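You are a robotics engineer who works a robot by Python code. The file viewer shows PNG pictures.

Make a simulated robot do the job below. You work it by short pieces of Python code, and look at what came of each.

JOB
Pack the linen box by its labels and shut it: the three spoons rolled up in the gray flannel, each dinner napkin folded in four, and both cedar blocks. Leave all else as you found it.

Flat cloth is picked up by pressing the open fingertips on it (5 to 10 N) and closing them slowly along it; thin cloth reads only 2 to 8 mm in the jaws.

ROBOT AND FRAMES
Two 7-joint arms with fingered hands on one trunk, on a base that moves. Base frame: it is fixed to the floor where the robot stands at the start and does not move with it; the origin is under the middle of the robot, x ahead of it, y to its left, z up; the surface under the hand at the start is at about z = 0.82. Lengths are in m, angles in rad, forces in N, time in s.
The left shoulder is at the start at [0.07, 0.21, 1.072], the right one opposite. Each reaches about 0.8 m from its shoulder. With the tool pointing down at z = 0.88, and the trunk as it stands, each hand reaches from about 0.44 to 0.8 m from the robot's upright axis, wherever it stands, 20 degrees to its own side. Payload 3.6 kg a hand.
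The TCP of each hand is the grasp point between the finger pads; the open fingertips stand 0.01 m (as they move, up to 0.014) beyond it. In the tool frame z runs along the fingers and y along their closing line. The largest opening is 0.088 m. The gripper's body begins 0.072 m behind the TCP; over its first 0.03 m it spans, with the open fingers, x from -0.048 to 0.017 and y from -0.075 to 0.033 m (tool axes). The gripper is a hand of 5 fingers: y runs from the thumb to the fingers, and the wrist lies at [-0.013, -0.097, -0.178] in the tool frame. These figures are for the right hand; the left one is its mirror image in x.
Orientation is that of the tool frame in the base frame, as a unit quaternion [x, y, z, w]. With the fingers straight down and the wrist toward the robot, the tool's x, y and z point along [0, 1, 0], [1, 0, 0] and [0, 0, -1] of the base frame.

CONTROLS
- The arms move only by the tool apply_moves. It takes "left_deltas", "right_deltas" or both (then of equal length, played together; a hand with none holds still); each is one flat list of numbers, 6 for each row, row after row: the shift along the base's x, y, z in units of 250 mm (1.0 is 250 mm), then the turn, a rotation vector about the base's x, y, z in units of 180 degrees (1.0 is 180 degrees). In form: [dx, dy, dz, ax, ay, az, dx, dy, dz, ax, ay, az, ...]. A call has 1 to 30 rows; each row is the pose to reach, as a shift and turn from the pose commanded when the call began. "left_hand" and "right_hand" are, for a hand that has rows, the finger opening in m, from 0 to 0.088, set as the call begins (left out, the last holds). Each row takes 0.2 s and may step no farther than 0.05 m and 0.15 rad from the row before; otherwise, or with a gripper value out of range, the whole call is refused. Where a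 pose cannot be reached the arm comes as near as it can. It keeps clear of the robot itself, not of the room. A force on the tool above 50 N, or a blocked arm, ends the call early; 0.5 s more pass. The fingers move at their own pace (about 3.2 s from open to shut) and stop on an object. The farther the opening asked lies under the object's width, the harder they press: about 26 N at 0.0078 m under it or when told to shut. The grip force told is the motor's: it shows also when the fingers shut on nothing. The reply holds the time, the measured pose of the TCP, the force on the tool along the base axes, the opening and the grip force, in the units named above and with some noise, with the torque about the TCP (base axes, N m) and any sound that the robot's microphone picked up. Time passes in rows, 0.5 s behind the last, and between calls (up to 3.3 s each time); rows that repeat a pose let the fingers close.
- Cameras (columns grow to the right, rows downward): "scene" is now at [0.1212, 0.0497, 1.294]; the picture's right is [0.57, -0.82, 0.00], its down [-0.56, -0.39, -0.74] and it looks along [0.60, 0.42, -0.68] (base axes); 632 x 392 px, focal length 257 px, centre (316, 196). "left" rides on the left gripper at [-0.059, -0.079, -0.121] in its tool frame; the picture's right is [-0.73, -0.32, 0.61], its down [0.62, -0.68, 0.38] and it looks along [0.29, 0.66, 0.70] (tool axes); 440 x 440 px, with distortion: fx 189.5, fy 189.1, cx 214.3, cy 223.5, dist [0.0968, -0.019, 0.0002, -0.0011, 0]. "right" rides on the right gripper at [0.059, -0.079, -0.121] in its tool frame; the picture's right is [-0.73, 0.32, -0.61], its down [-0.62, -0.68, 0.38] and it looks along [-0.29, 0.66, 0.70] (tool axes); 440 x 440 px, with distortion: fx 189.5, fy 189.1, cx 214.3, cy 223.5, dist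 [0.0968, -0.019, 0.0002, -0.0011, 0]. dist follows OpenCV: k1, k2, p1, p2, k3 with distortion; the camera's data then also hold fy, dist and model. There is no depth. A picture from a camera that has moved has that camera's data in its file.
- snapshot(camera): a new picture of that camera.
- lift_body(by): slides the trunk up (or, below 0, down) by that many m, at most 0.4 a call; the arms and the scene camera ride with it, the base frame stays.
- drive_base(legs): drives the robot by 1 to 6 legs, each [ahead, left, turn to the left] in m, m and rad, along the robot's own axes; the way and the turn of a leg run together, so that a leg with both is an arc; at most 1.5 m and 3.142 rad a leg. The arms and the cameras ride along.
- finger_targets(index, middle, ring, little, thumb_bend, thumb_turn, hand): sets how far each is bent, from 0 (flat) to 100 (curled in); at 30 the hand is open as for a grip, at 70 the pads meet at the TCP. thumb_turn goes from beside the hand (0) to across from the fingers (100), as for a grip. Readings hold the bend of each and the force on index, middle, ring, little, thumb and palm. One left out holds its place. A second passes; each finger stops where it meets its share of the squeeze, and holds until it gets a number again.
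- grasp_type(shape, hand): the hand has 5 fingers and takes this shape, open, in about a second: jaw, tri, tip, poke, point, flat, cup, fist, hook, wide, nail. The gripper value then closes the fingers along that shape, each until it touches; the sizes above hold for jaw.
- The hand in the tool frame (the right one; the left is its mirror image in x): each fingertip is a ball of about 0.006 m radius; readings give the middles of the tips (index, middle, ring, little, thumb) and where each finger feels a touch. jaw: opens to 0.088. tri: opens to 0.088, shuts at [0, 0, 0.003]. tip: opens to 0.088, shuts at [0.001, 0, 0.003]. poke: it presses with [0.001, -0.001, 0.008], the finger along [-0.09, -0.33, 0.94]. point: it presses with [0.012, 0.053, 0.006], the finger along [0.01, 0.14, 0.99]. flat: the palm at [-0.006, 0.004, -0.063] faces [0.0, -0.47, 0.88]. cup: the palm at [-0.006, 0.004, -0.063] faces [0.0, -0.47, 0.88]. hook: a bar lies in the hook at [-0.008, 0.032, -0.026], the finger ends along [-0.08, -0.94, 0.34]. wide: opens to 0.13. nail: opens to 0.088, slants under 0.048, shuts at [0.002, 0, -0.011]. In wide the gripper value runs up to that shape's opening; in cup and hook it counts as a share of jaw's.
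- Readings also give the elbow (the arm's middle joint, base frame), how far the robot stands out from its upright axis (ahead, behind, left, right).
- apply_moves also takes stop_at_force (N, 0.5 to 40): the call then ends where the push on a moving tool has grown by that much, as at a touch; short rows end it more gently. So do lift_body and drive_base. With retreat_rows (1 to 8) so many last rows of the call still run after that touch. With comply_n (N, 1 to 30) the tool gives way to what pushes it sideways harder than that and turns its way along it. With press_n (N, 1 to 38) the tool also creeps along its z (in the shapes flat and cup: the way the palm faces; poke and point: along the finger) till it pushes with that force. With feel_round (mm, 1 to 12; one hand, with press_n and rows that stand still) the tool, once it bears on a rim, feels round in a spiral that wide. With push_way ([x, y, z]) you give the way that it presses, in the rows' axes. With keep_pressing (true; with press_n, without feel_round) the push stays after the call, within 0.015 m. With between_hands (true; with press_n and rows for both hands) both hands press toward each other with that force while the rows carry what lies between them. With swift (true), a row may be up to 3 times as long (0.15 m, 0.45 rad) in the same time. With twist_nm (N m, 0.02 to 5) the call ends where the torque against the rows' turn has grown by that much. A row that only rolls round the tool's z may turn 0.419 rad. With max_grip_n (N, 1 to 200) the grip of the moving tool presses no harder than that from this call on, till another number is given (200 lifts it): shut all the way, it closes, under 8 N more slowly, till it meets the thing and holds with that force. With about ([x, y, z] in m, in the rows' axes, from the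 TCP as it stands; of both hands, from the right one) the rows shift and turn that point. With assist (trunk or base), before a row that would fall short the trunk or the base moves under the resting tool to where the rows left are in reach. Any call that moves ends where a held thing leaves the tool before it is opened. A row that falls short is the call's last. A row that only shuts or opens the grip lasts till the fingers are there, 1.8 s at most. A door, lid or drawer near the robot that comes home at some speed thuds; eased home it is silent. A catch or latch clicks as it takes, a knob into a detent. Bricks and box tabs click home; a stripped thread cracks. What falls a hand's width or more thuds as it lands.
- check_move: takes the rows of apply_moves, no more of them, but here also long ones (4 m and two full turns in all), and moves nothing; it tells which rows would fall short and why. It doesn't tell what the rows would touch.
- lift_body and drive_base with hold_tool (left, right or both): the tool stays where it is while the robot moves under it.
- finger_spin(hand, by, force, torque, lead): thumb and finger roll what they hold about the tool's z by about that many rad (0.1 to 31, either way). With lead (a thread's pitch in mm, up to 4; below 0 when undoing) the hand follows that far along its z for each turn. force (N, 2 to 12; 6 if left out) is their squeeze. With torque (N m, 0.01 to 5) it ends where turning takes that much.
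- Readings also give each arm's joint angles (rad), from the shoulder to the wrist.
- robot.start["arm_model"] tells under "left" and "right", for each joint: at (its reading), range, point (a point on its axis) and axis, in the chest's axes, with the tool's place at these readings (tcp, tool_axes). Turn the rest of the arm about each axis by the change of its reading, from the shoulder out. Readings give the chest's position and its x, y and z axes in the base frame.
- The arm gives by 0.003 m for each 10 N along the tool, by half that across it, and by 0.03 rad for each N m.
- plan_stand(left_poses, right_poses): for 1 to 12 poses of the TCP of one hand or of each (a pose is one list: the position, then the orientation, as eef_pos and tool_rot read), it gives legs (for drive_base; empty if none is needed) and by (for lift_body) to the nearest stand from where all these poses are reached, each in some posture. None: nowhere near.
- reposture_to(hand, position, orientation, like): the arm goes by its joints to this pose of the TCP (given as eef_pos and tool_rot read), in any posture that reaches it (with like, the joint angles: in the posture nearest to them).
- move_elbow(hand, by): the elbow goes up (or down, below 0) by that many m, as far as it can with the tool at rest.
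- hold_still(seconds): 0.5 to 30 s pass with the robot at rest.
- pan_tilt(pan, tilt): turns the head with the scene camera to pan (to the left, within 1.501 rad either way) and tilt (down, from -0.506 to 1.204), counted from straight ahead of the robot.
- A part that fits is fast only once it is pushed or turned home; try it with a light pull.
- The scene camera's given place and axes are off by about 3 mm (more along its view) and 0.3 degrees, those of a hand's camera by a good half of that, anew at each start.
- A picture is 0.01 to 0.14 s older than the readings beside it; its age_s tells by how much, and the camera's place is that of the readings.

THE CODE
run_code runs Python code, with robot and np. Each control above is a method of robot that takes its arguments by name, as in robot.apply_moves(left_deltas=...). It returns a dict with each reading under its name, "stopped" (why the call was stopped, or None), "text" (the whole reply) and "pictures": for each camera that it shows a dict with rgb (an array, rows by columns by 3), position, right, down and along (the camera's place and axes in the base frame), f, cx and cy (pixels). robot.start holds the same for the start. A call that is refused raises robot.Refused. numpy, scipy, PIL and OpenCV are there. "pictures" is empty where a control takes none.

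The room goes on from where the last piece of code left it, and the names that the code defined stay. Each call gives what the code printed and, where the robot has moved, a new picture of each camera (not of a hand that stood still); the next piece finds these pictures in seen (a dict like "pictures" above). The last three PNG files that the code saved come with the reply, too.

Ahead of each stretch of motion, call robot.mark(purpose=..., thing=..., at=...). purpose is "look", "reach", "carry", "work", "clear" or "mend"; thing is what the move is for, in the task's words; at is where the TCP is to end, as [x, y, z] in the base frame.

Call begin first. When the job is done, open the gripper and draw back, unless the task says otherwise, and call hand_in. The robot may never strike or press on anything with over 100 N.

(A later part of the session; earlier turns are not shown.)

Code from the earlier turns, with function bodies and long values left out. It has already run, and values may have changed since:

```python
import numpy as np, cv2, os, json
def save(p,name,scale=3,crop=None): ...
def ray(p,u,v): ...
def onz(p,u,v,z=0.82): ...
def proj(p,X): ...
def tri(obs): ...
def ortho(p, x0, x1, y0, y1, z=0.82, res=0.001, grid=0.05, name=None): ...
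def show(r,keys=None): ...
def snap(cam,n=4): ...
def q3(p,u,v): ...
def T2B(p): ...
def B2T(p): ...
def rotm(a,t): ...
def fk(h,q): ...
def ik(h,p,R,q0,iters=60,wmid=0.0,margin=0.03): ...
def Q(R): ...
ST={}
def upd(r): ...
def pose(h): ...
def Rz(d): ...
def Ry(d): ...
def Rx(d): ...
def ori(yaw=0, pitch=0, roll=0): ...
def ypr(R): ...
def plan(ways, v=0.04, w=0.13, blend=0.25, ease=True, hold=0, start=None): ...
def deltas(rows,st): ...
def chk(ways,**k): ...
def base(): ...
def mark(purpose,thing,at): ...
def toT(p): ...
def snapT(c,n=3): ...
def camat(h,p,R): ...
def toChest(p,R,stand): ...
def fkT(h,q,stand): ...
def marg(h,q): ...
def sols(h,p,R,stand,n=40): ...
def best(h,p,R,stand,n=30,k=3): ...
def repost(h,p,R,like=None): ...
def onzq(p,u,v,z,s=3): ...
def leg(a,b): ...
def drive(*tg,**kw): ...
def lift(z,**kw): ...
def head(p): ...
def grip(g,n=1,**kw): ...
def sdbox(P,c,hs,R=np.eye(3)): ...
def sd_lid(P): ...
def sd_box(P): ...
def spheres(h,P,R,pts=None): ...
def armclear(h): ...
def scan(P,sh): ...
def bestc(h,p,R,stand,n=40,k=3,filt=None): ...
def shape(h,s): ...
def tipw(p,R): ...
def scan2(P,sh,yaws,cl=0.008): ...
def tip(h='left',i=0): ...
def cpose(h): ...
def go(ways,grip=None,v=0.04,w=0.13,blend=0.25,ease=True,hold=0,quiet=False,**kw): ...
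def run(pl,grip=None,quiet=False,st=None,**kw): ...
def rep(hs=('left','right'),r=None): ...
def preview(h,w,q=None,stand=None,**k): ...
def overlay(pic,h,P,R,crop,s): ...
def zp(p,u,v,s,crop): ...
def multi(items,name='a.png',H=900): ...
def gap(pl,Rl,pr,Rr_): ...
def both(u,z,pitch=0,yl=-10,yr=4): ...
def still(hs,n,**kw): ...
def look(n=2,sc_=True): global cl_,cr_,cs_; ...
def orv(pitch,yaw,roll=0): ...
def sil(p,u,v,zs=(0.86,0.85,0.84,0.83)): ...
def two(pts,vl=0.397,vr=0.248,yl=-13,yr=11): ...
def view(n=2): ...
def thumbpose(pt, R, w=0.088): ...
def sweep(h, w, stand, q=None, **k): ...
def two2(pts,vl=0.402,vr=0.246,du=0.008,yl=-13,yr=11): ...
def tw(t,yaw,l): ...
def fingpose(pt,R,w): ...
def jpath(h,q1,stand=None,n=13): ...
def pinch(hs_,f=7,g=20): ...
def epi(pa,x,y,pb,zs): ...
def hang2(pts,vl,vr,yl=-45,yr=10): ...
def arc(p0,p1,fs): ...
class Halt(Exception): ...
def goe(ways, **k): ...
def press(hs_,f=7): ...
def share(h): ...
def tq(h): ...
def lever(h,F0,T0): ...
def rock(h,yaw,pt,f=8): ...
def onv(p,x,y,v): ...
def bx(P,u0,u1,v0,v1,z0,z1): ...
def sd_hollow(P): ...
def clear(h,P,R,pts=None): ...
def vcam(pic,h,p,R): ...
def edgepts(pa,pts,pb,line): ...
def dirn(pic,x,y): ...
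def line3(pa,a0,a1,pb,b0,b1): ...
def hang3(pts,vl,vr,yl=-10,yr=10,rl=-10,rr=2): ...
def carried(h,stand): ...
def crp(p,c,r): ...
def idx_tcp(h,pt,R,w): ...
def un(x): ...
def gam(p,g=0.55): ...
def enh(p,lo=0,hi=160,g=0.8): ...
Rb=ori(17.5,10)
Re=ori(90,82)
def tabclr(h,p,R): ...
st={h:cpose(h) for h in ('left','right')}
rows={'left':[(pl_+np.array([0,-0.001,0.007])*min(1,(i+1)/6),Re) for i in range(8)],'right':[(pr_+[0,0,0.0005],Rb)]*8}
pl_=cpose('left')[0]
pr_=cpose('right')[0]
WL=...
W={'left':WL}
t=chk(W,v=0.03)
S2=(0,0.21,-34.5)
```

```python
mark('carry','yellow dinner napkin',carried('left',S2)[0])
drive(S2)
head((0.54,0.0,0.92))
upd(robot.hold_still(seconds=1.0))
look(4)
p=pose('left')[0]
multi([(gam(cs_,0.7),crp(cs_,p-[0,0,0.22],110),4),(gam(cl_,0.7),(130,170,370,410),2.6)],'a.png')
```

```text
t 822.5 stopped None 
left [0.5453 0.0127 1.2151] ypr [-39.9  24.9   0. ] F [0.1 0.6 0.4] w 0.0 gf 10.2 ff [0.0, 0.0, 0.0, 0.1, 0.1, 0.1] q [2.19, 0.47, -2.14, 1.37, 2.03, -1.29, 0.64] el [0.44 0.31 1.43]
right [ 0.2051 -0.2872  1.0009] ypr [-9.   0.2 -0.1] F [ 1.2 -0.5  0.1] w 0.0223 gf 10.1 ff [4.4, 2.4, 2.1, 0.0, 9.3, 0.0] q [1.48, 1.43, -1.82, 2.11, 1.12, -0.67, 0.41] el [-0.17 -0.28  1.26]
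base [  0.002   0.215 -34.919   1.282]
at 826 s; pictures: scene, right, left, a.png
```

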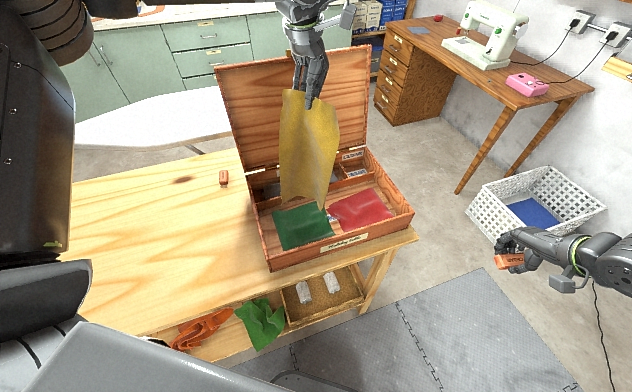

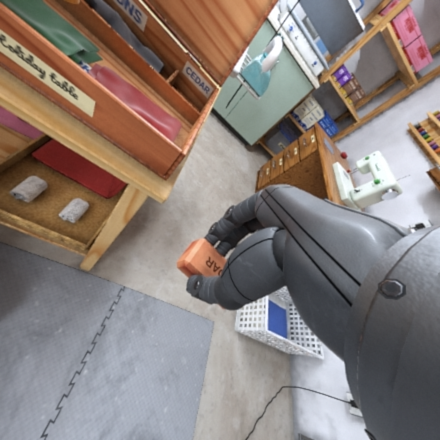

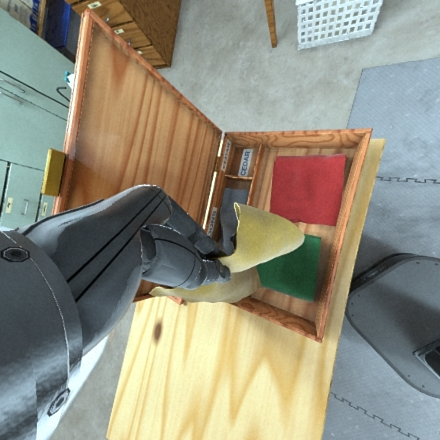

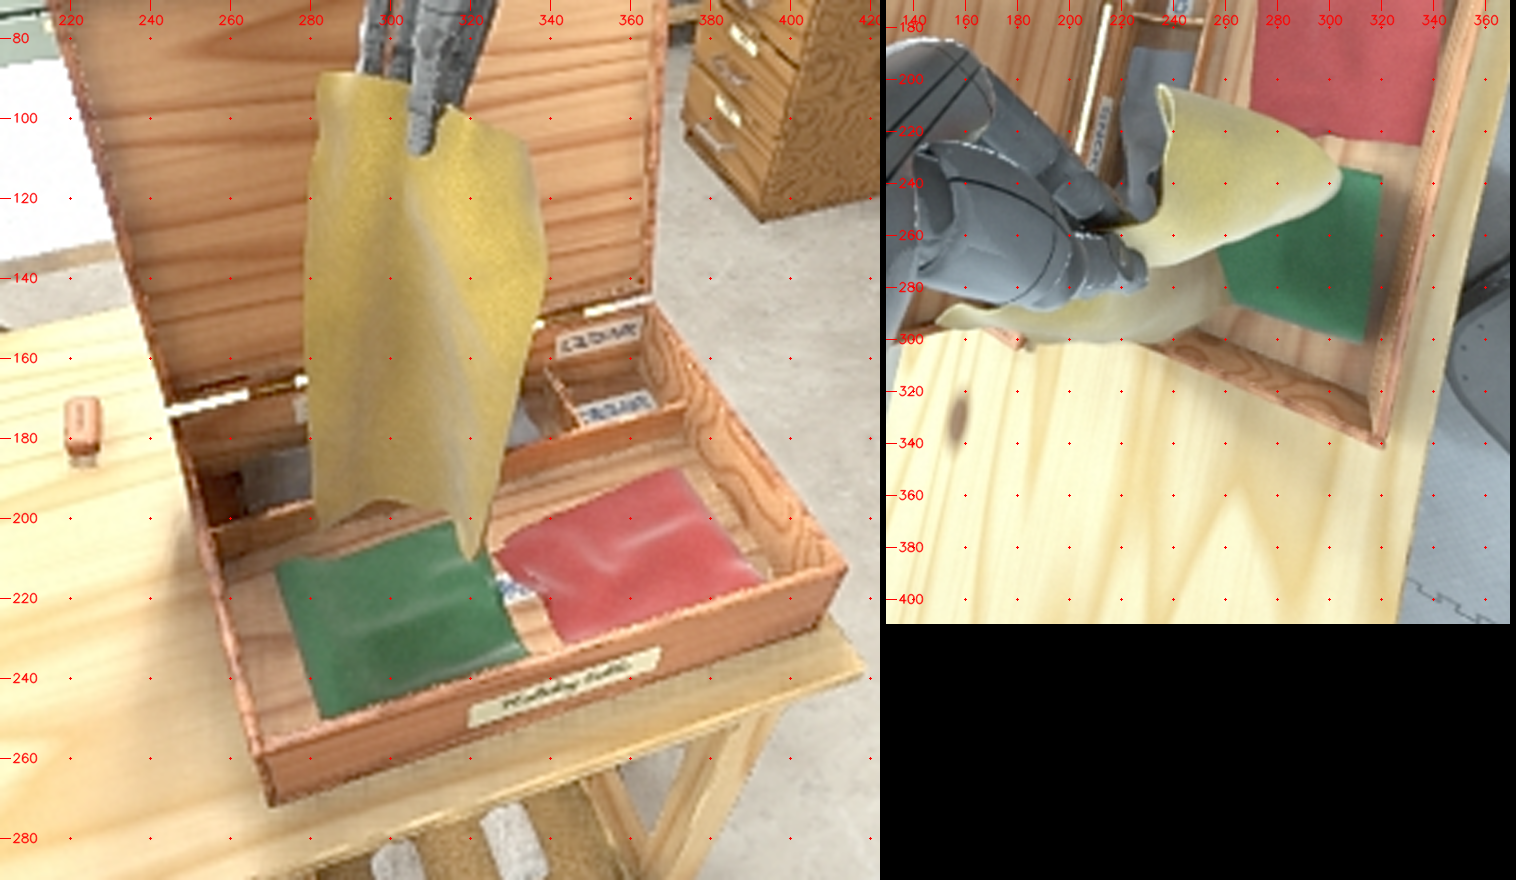

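```python
look(6)
multi([(gam(cs_,0.7),(265,170,345,225),8),(gam(cl_,0.7),(140,255,280,320),5)],'a.png')
p,R=pose('left')
for px in ((282,203),(321,211),(301,195.5)):
    print(px);epi(cs_,*px,[cl_],[0.90,0.915,0.93])
print([onz(cs_,*x,0.832).round(3) for x in ((271,211),(283,250),(334,234),(316,200.5))])
print([onz(cl_,*x,0.832).round(3) for x in ((313,301),(320,237),(262,286))])
```

```text
(282, 203)
 z 0.9 [0.579 0.096 0.9  ] [array([251.4, 276. ])]
 z 0.915 [0.567 0.097 0.915] [array([254.7, 279.6])]
 z 0.93 [0.555 0.099 0.93 ] [array([258.3, 283.5])]
(321, 211)
 z 0.9 [ 0.514 -0.     0.9  ] [array([289. , 243.3])]
 z 0.915 [0.504 0.004 0.915] [array([293.3, 246.6])]
 z 0.93 [0.493 0.008 0.93 ] [array([298. , 250.2])]
(301, 195.5)
 z 0.9 [0.587 0.035 0.9  ] [array([253.2, 250.4])]
 z 0.915 [0.575 0.039 0.915] [array([256.5, 253.5])]
 z 0.93 [0.563 0.042 0.93 ] [array([260.1, 256.9])]
[array([0.613, 0.129, 0.832]), array([0.469, 0.13 , 0.832]), array([ 0.468, -0.025,  0.832]), array([ 0.605, -0.018,  0.832])]
[array([0.442, 0.123, 0.832]), array([ 0.455, -0.028,  0.832]), array([0.56 , 0.13 , 0.832])]
at 826 s; pictures: a.png
```

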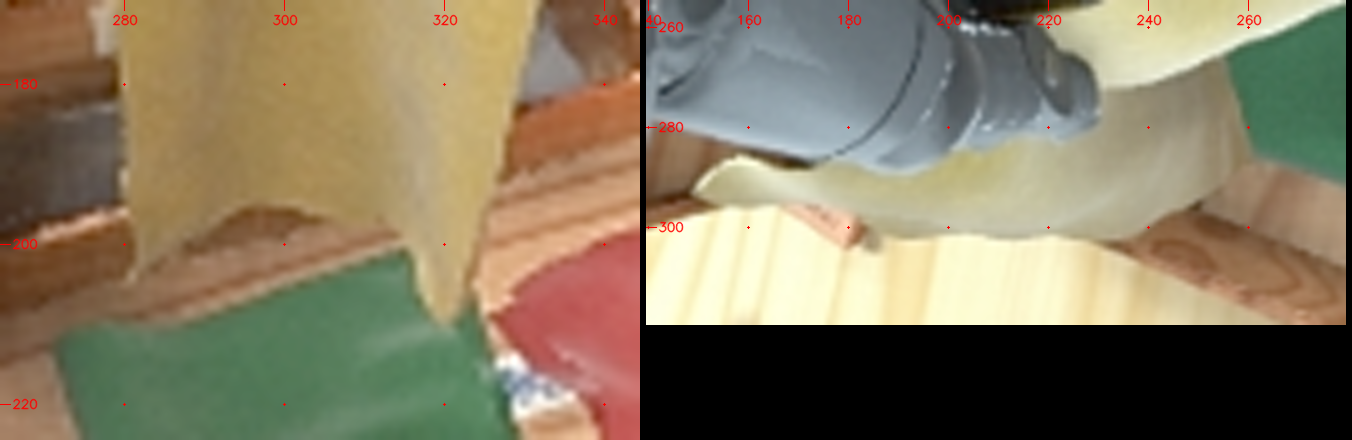

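```python
def layp(vt,u,fl=0.833,roll=-3,yaw=-84):
    D=[(-0.012,0.297,20),(0.02,0.285,22),(0.08,0.25,24),(0.135,0.198,22),(0.175,0.155,14),(0.17,0.133,2),(0.128,0.108,-8),(0.085,0.072,-16),(0.022,0.031,-22)]
    return [((u,vt-d,fl+h),ori(yaw,pt,roll)) for d,h,pt in D]
LP=layp(0.075,0.515)
pre=((0.515,0.087,1.165),ori(-84,20,-3))
print(sweep('left',[pose('left'),pre]+LP,base()))
t=chk({'left':[pre]+LP})
print([tuple(np.round(clear('left',*x),3)) for x in LP])
```

```text
(np.float64(0.0001), np.float64(0.11), np.float64(0.024), array([ 1.25,  0.88, -2.1 ,  1.57,  1.16,  0.22,  0.18]))
every row is in reach
left fingertips at the last pose, as now bent (base frame): [[0.504, 0.109, 0.862], [0.515, 0.111, 0.861], [0.529, 0.119, 0.862], [0.541, 0.124, 0.871], [0.507, 0.12, 0.857]]
[(np.float64(0.217), np.float64(11.0)), (np.float64(0.214), np.float64(11.0)), (np.float64(0.187), np.float64(13.0)), (np.float64(0.144), np.float64(13.0)), (np.float64(0.114), np.float64(13.0)), (np.float64(0.101), np.float64(12.0)), (np.float64(0.085), np.float64(12.0)), (np.float64(0.077), np.float64(12.0)), (np.float64(0.024), np.float64(1.0))]
at 826 s; pictures: scene
```

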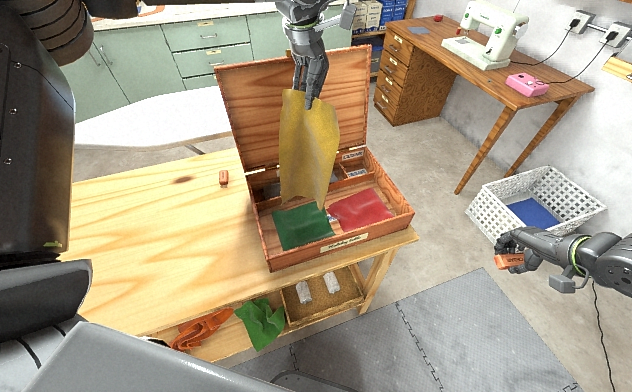

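```python
pre=((0.515,0.075,1.165),ori(-92,20,-3))
W={'left':[((0.525,0.045,1.20),ori(-75,22,-2)),pre]}
t=chk({'left':W['left']+layp(0.075,0.515,yaw=-90)})
if 'every row' in t:
    mark('carry','yellow dinner napkin',pre[0])
    r=go(W,v=0.02,w=0.09)
    upd(robot.hold_still(seconds=1.0))
    look(4)
    multi([(gam(cs_,0.7),crp(cs_,(0.52,0.07,0.95),90),5),(gam(cl_,0.7),(130,150,370,410),2.6)],'a.png')
```

```text
every row is in reach
left fingertips at the last pose, as now bent (base frame): [[0.504, 0.109, 0.862], [0.515, 0.11, 0.861], [0.529, 0.117, 0.862], [0.542, 0.12, 0.871], [0.508, 0.12, 0.857]]
t 828.8 stopped None 
left [0.5156 0.0758 1.1656] ypr [-91.8  20.1  -2.9] F [0.3 0.3 0.6] w 0.0 gf 10.0 ff [0.0, 0.0, 0.0, 0.1, 0.0, 0.1] q [2.07, 0.79, -1.99, 1.7, 2.01, -1.2, -0.2] el [0.47 0.39 1.38]
at 830 s; pictures: scene, left, a.png
```

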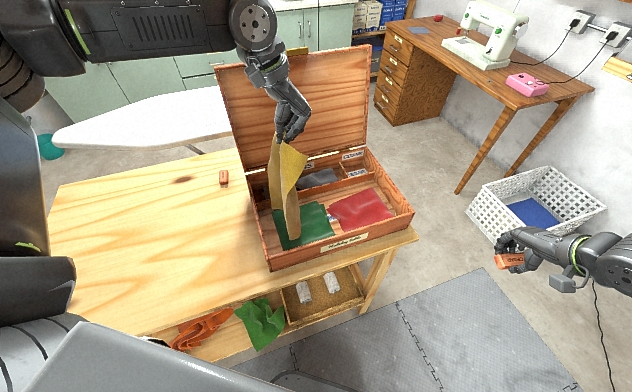

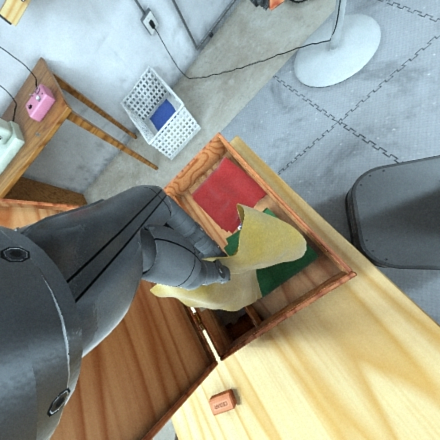

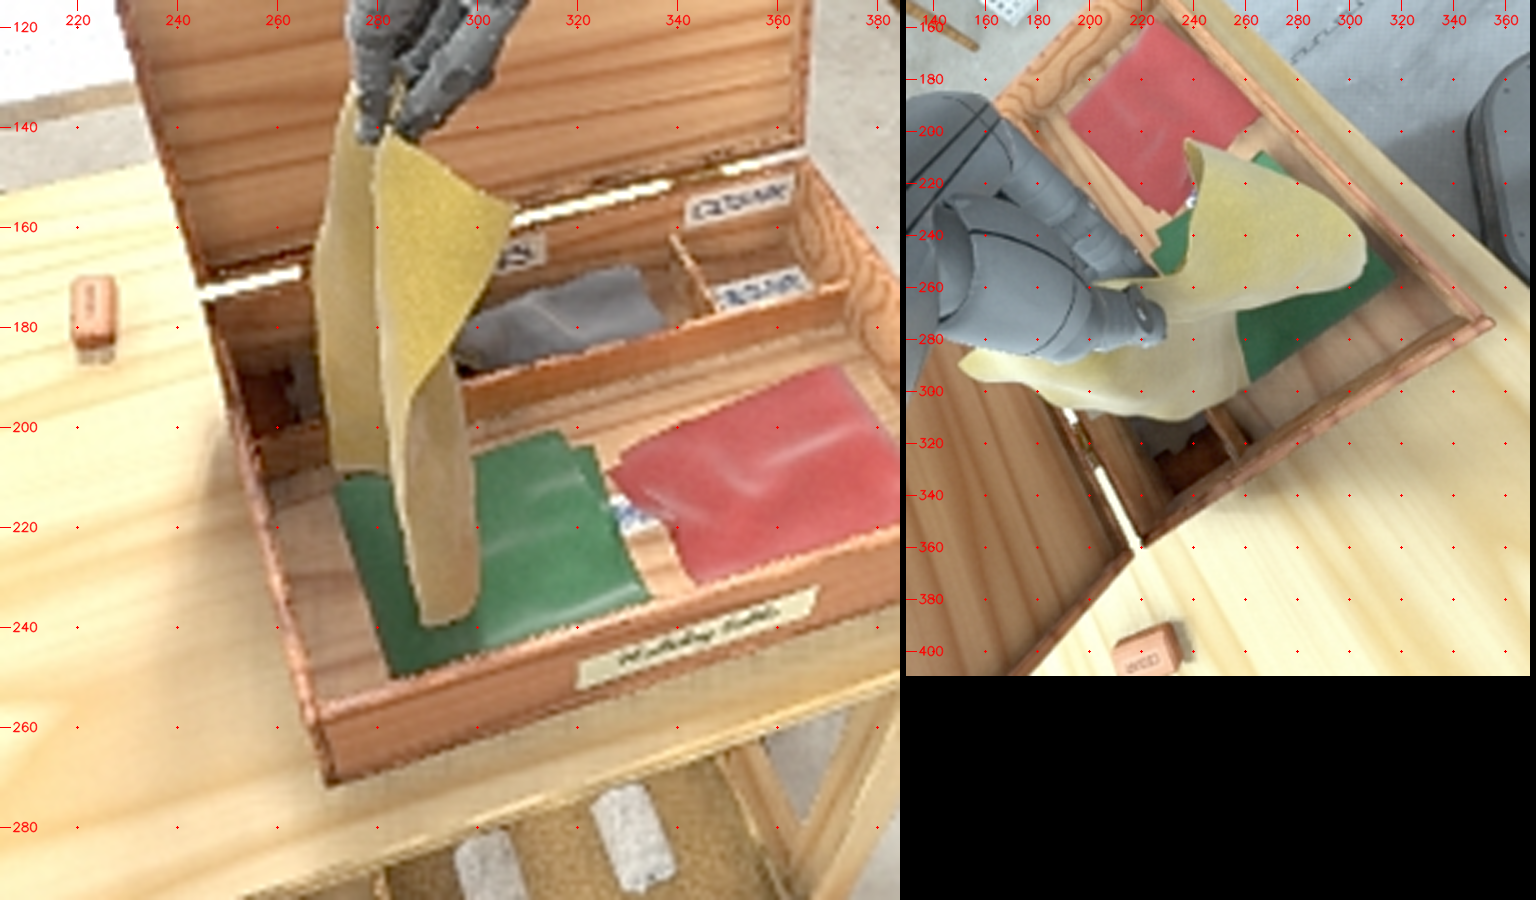

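```python
for px in ((271.3,209),(289,239.5),(299,237),(282,209)):
    print(px);epi(cs_,*px,[cl_],[0.865,0.88,0.895])
print(tri([(cs_,307,156),(cl_,237,204)]))
```

```text
(271.3, 209)
 z 0.865 [0.595 0.129 0.865] [array([261.3, 300.3])]
 z 0.88 [0.583 0.129 0.88 ] [array([264.4, 299. ])]
 z 0.895 [0.572 0.13  0.895] [array([267.8, 297.6])]
(289, 239.5)
 z 0.865 [0.477 0.107 0.865] [array([300. , 259.8])]
 z 0.88 [0.468 0.109 0.88 ] [array([304. , 257.8])]
 z 0.895 [0.459 0.11  0.895] [array([308.4, 255.7])]
(299, 237)
 z 0.865 [0.475 0.079 0.865] [array([291. , 248.2])]
 z 0.88 [0.466 0.081 0.88 ] [array([294.7, 246.1])]
 z 0.895 [0.457 0.083 0.895] [array([298.8, 243.8])]
(282, 209)
 z 0.865 [0.584 0.098 0.865] [array([256.4, 284.9])]
 z 0.88 [0.573 0.1   0.88 ] [array([259.4, 283.4])]
 z 0.895 [0.561 0.101 0.895] [array([262.6, 281.8])]
(array([0.4782, 0.0442, 1.1502]), [0.00221166471364186, 0.0022116647136418126])
at 830 s; pictures: none, as the robot has not moved
```

```python
LP=layp(0.07,0.515,yaw=-91)
W={'left':LP[:4]}
mark('work','yellow dinner napkin',LP[3][0])
r=go(W,v=[0.012,0.012,0.018,0.018],stop_at_force=None) if False else go(W,v=[0.012,0.012,0.018,0.018])
look(4)
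multi([(gam(cs_,0.7),crp(cs_,(0.52,0.02,0.88),75),6),(gam(cl_,0.7),(130,150,400,420),2.4)],'a.png')
```

```text
t 834.4 stopped None 
left [ 0.5145 -0.065   1.0306] ypr [-91.1  22.1  -2.9] F [ 0.   1.1 -0.2] w 0.0 gf 10.2 ff [0.1, 0.0, 0.1, 0.0, 0.0, 0.0] q [1.71, 0.31, -2.0, 1.18, 1.96, -1.02, -0.22] el [0.46 0.23 1.31]
at 835 s; pictures: scene, left, a.png
```

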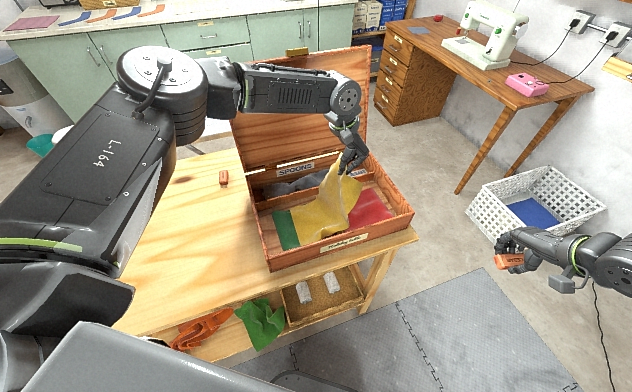

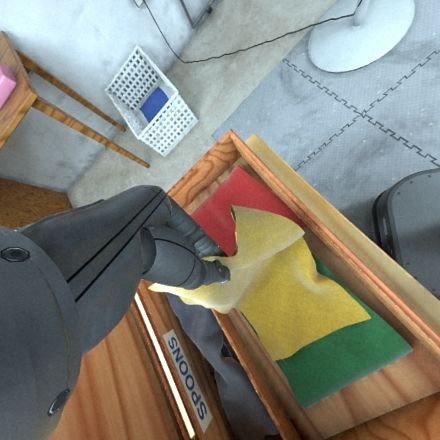

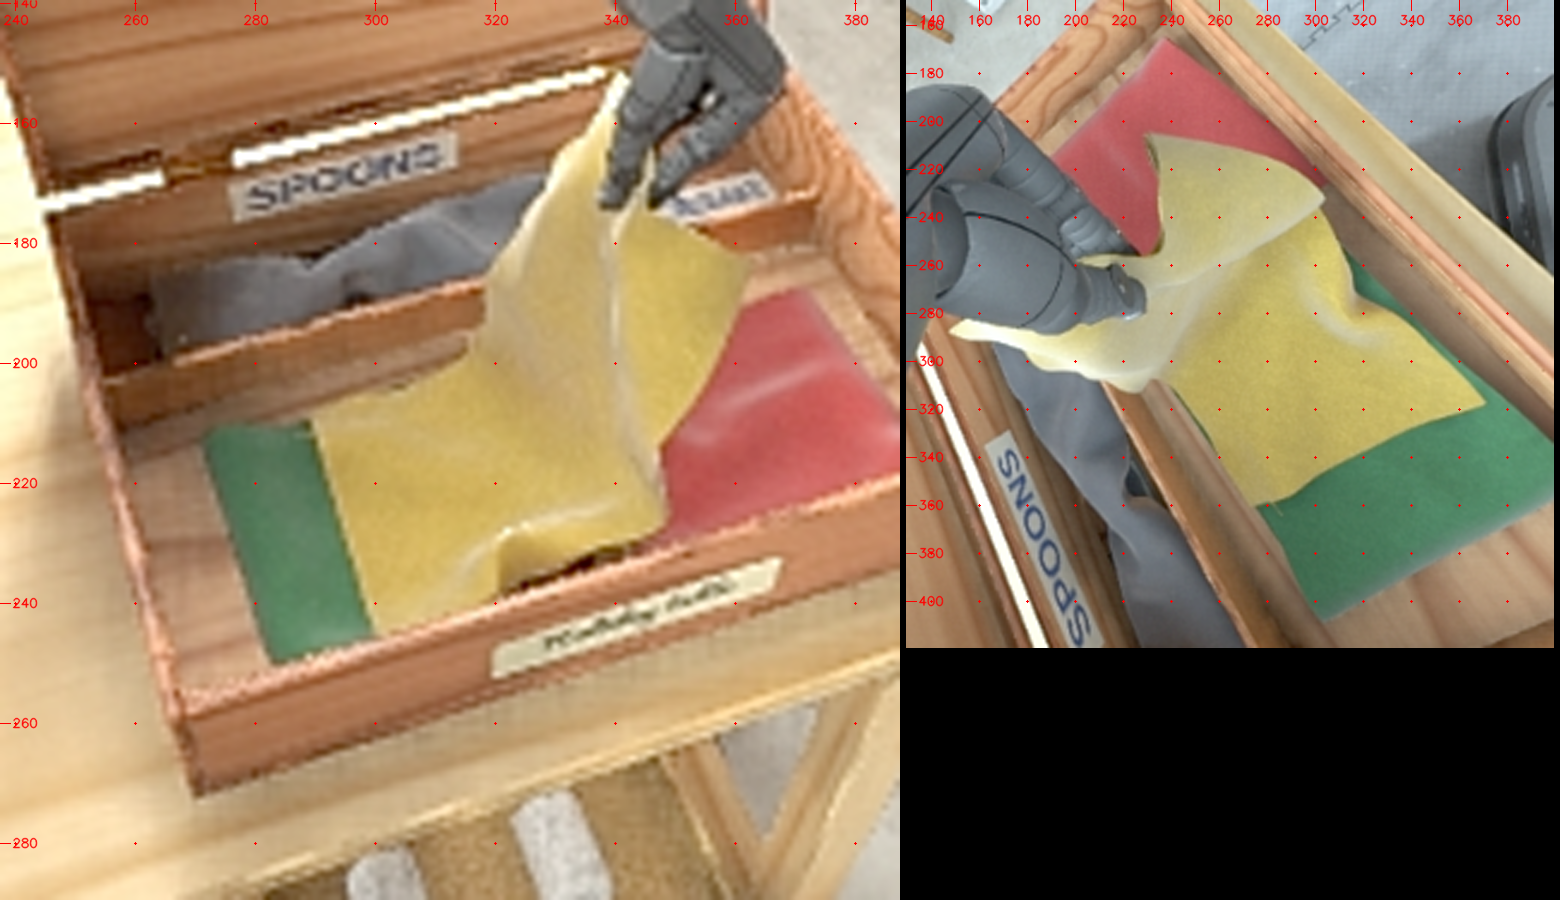

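```python
tf=onz(cl_,275,360,0.833);tn=onz(cl_,371,318,0.833);print(tf,tn,tri([(cs_,289,210),(cl_,275,360)]))
vt=float((tf[1]+tn[1])/2);print(vt)
LP=layp(vt,0.52,yaw=-91)
W={'left':LP[4:6]}
t=chk({'left':LP[4:]})
if 'every row' in t:
    mark('work','yellow dinner napkin',LP[5][0])
    r=go(W,v=[0.016,0.012],w=0.08)
    look(4)
    multi([(gam(cs_,0.7),crp(cs_,(0.52,0.0,0.87),65),7),(gam(cl_,0.7),(130,150,400,420),2.4)],'a.png')
```

```text
[0.6013 0.0678 0.833 ] [0.4541 0.0783 0.833 ] (array([0.6079, 0.0727, 0.8179]), [0.0005069306310989247, 0.0005069306310991117])
0.07304721880886994
every row is in reach
left fingertips at the last pose, as now bent (base frame): [[0.509, 0.107, 0.862], [0.52, 0.108, 0.861], [0.535, 0.114, 0.862], [0.547, 0.117, 0.872], [0.513, 0.117, 0.857]]
t 837.0 stopped None 
left [ 0.5198 -0.0965  0.966 ] ypr [-91.3   1.9  -3.1] F [0.1 0.1 0.8] w 0.0 gf 9.9 ff [0.1, 0.0, 0.1, 0.0, 0.1, 0.1] q [1.51, 0.41, -1.94, 1.22, 1.91, -0.6, -0.33] el [0.47 0.26 1.25]
at 837 s; pictures: scene, left, a.png
```

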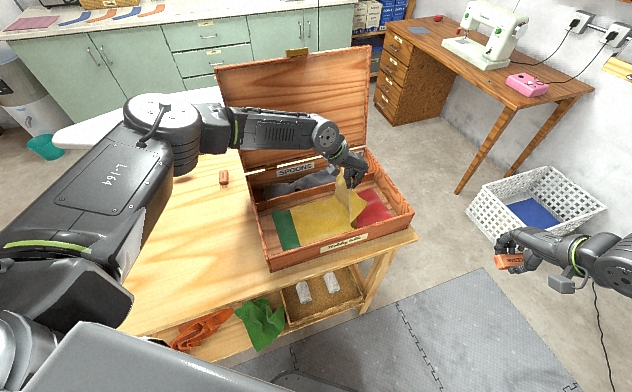

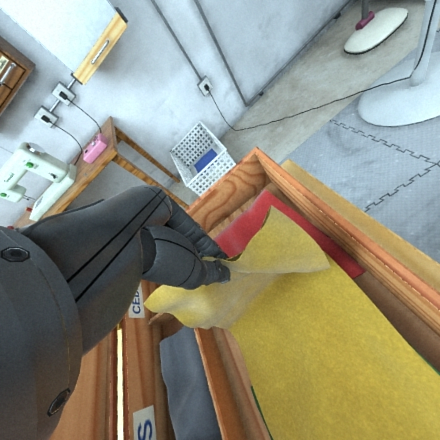

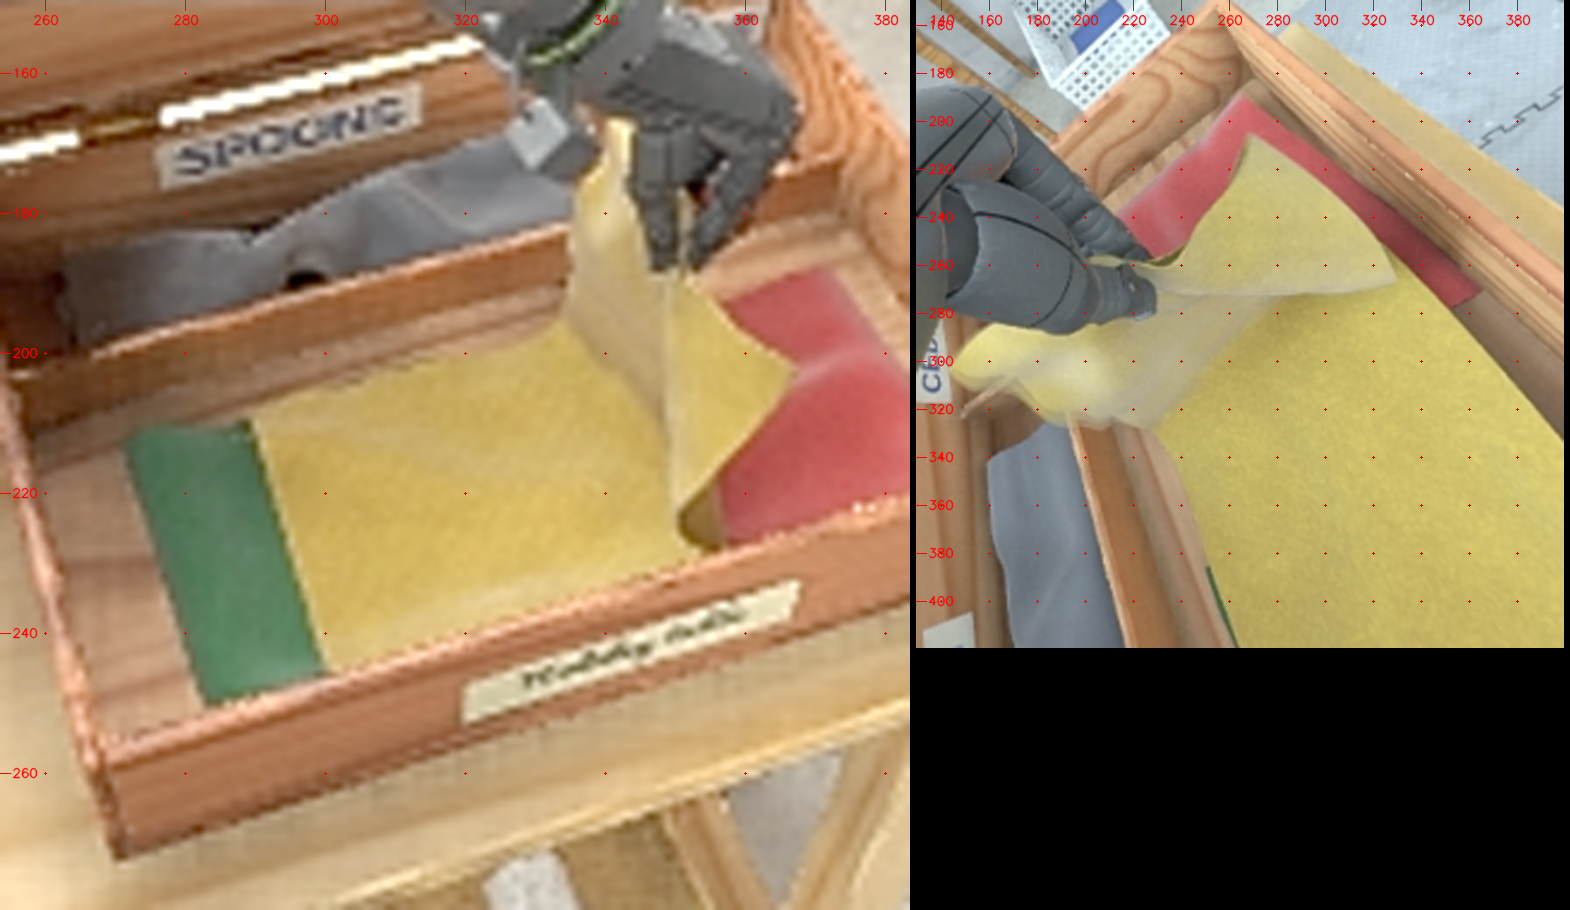

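```python
W={'left':[((0.522,vt-0.128,0.941),ori(-92,-10,-2)),((0.525,vt-0.085,0.906),ori(-93,-22,-1)),((0.527,vt-0.045,0.882),ori(-93,-30,0))]}
t=chk(W);print([tuple(np.round(clear('left',*x),3)) for x in W['left']],sweep('left',[pose('left')]+W['left'],base()))
if 'every row' in t:
    mark('work','yellow dinner napkin',W['left'][-1][0])
    r=go(W,v=0.015,w=0.08)
    look(4)
    multi([(gam(cs_,0.7),crp(cs_,(0.52,0.0,0.87),65),7),(gam(cl_,0.7),(130,130,420,420),2.4)],'a.png')
```

```text
every row is in reach
left fingertips at the last pose, as now bent (base frame): [[0.519, 0.085, 0.88], [0.53, 0.084, 0.88], [0.545, 0.091, 0.881], [0.556, 0.095, 0.891], [0.523, 0.093, 0.874]]
[(np.float64(0.095), np.float64(12.0)), (np.float64(0.08), np.float64(2.0)), (np.float64(0.027), np.float64(2.0))] (np.float64(0.0001), np.float64(0.49), np.float64(0.027), array([ 0.62,  0.82, -1.09,  1.4 ,  2.37, -0.45, -1.54]))
t 841.3 stopped None 
left [0.5271 0.0275 0.8824] ypr [-93.  -30.2  -0.1] F [0.7 0.1 0.2] w 0.0 gf 9.9 ff [0.0, 0.1, 0.1, 0.0, 0.0, 0.1] q [0.6, 0.81, -1.06, 1.41, 2.35, -0.46, -1.54] el [0.41 0.44 1.1 ]
at 841 s; pictures: scene, left, a.png
```

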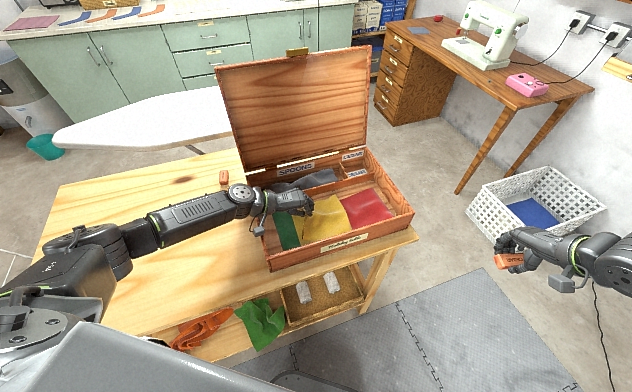

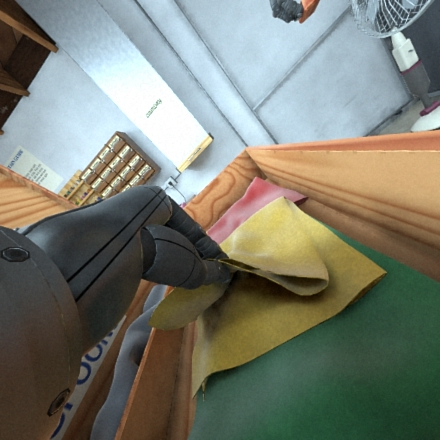

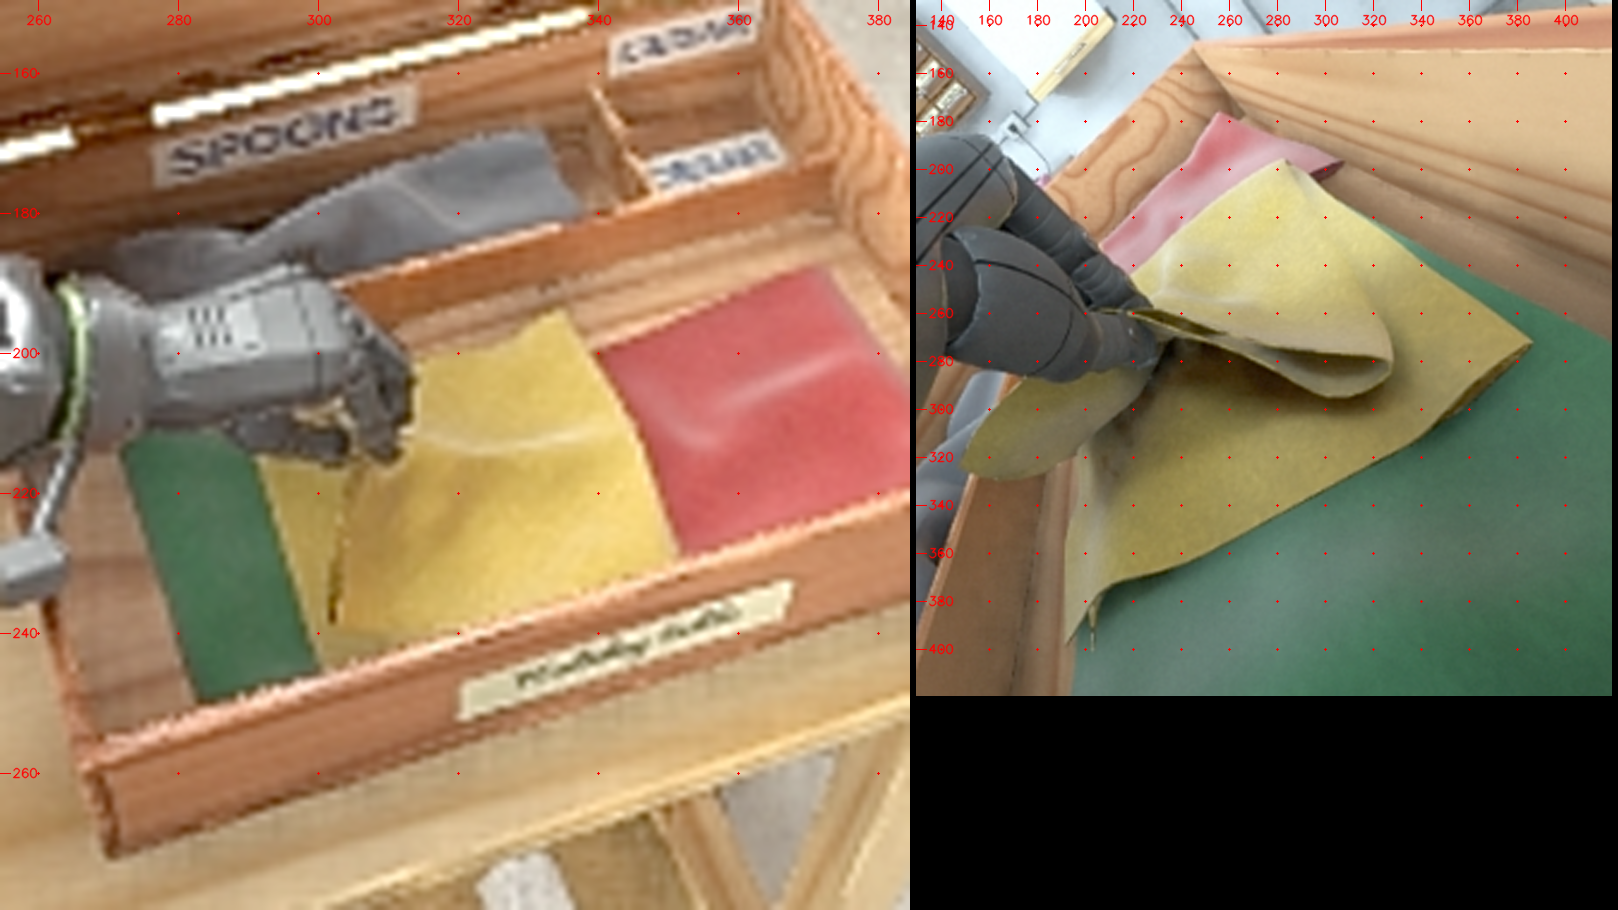

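```python
print('fold',onz(cs_,334,194,0.838),onz(cs_,351,228,0.838),onz(cl_,283,196,0.838))
print('near top corner',tri([(cs_,302,238.5),(cl_,327,280)]))
print('tail',onz(cl_,386,272,0.835),onz(cl_,192,398,0.835),onz(cs_,300,245,0.835))
epi(cl_,148,322,[cs_],[0.85,0.865,0.88,0.895])
for pt,z,dv in ((-30,0.866,0.03),(-26,0.862,0.028),(-22,0.862,0.025)):
    print(pt,clear('left',(0.527,vt-dv,z),ori(-93,pt,0)))
```

```text
fold [ 0.6061 -0.0812  0.838 ] [ 0.4674 -0.0785  0.838 ] [ 0.446  -0.0947  0.838 ]
near top corner (array([0.4752, 0.0707, 0.8534]), [0.0008144764686253365, 0.0008144764686254184])
tail [0.4502 0.0676 0.835 ] [0.601  0.0705 0.835 ] [0.4666 0.0805 0.835 ]
 z 0.85 [ 0.683 -0.034  0.85 ] [array([312.6, 179. ])]
 z 0.865 [ 0.651 -0.004  0.865] [array([307.2, 185. ])]
 z 0.88 [0.618 0.026 0.88 ] [array([301.3, 191.5])]
 z 0.895 [0.586 0.056 0.895] [array([294.8, 198.6])]
-30 (np.float64(0.010065585213308817), 1)
-26 (np.float64(0.01466024061966692), 1)
-22 (np.float64(0.022946723475409096), 1)
at 841 s; pictures: none, as the robot has not moved
```

```python
tg=((0.528,0.043,0.861),ori(-93,-28,0))
print(clear('left',*tg))
t=chk({'left':[tg]})
if 'every row' in t:
    mark('work','yellow dinner napkin',tg[0])
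    r=go({'left':[tg]},v=0.008,stop_at_force=6)
    look(4)
    multi([(gam(cs_,0.7),crp(cs_,(0.52,0.0,0.87),65),7),(gam(cl_,0.6),(110,130,400,420),2.4)],'a.png')
```

```text
(np.float64(0.009464882432657098), 1)
every row is in reach
left fingertips at the last pose, as now bent (base frame): [[0.518, 0.101, 0.859], [0.529, 0.1, 0.858], [0.544, 0.106, 0.86], [0.556, 0.11, 0.87], [0.523, 0.109, 0.853]]
t 843.0 stopped None 
left [0.5277 0.0428 0.861 ] ypr [-93.  -27.8  -0. ] F [ 1.2 -0.3  0.3] w 0.0 gf 9.7 ff [0.1, 0.0, 0.0, 0.0, 0.1, 0.0] q [0.57, 0.81, -1.06, 1.37, 2.33, -0.48, -1.56] el [0.41 0.44 1.09]
at 843 s; pictures: scene, left, a.png
```

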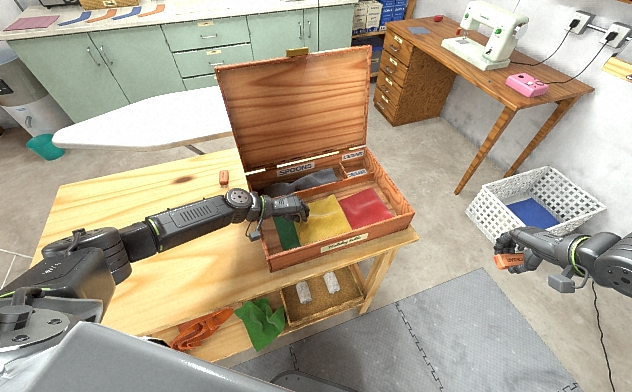

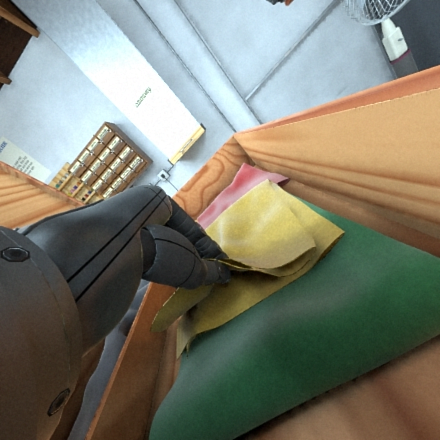

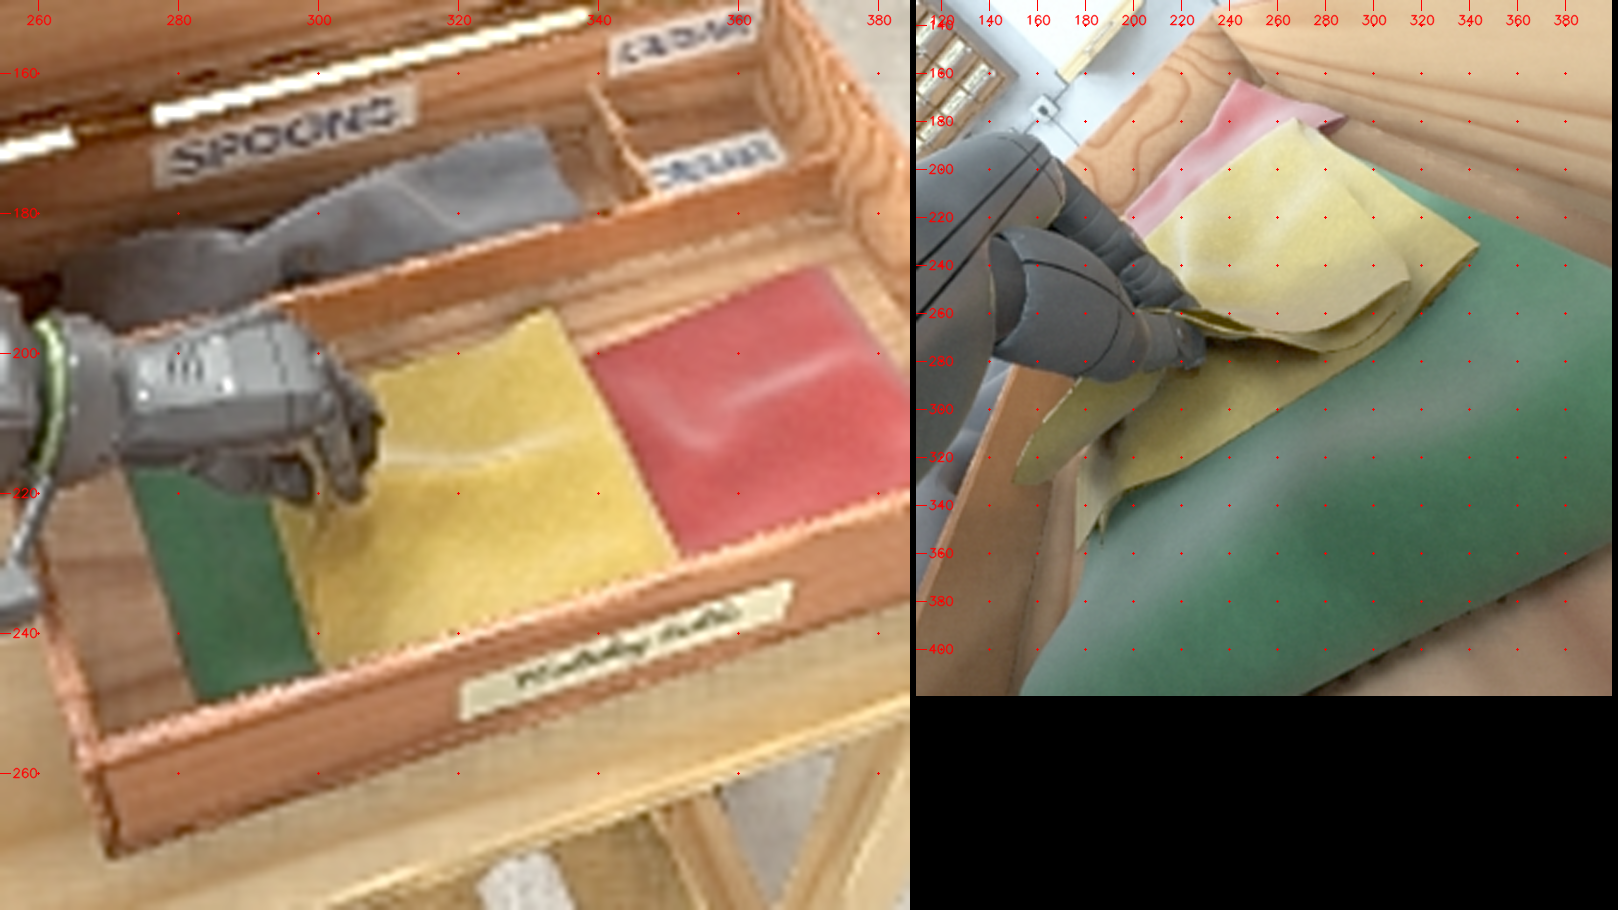

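```python
p,R=cpose('left')
WL=[(p+[0,0.003,0.003],R),(p+[0,0.03,0.016],ori(-93,-25,0)),(p+[0,0.055,0.05],ori(-90,-18,0)),((0.53,0.13,0.98),ori(-78,-8,0))]
W={'left':WL}
t=chk(W,v=0.02);print([round(float(clear('left',*x)[0]),3) for x in plan(W,v=0.01)['left']])
if 'every row' in t:
    mark('clear','yellow dinner napkin',WL[-1][0])
    r=goe(W,grip={'left':0.028},v=[0.001,0.012,0.02,0.03])
    look(4)
    multi([(gam(cs_,0.8),crp(cs_,(0.52,0.0,0.87),65),7),(gam(cl_,0.7),(130,100,420,420),2.4)],'a.png')
```

```text
every row is in reach
left fingertips at the last pose, as now bent (base frame): [[0.511, 0.188, 0.977], [0.522, 0.19, 0.976], [0.534, 0.199, 0.98], [0.546, 0.203, 0.99], [0.513, 0.199, 0.975]]
[0.013, 0.019, 0.025, 0.028, 0.028, 0.029, 0.031, 0.036, 0.036, 0.035, 0.036, 0.039, 0.044, 0.05, 0.058, 0.066, 0.07]
t 847.1 stopped None 
left [0.5315 0.1309 0.9798] ypr [-77.8  -8.4   0.4] F [0.2 0.2 0. ] w 0.0278 gf 0.1 ff [0.0, 0.2, 0.0, 0.0, 0.0, 0.0] q [1.29, 1.26, -1.71, 1.98, 1.28, -0.44, 0.04] el [0.43 0.52 1.24]
at 847 s; pictures: scene, left, a.png
```

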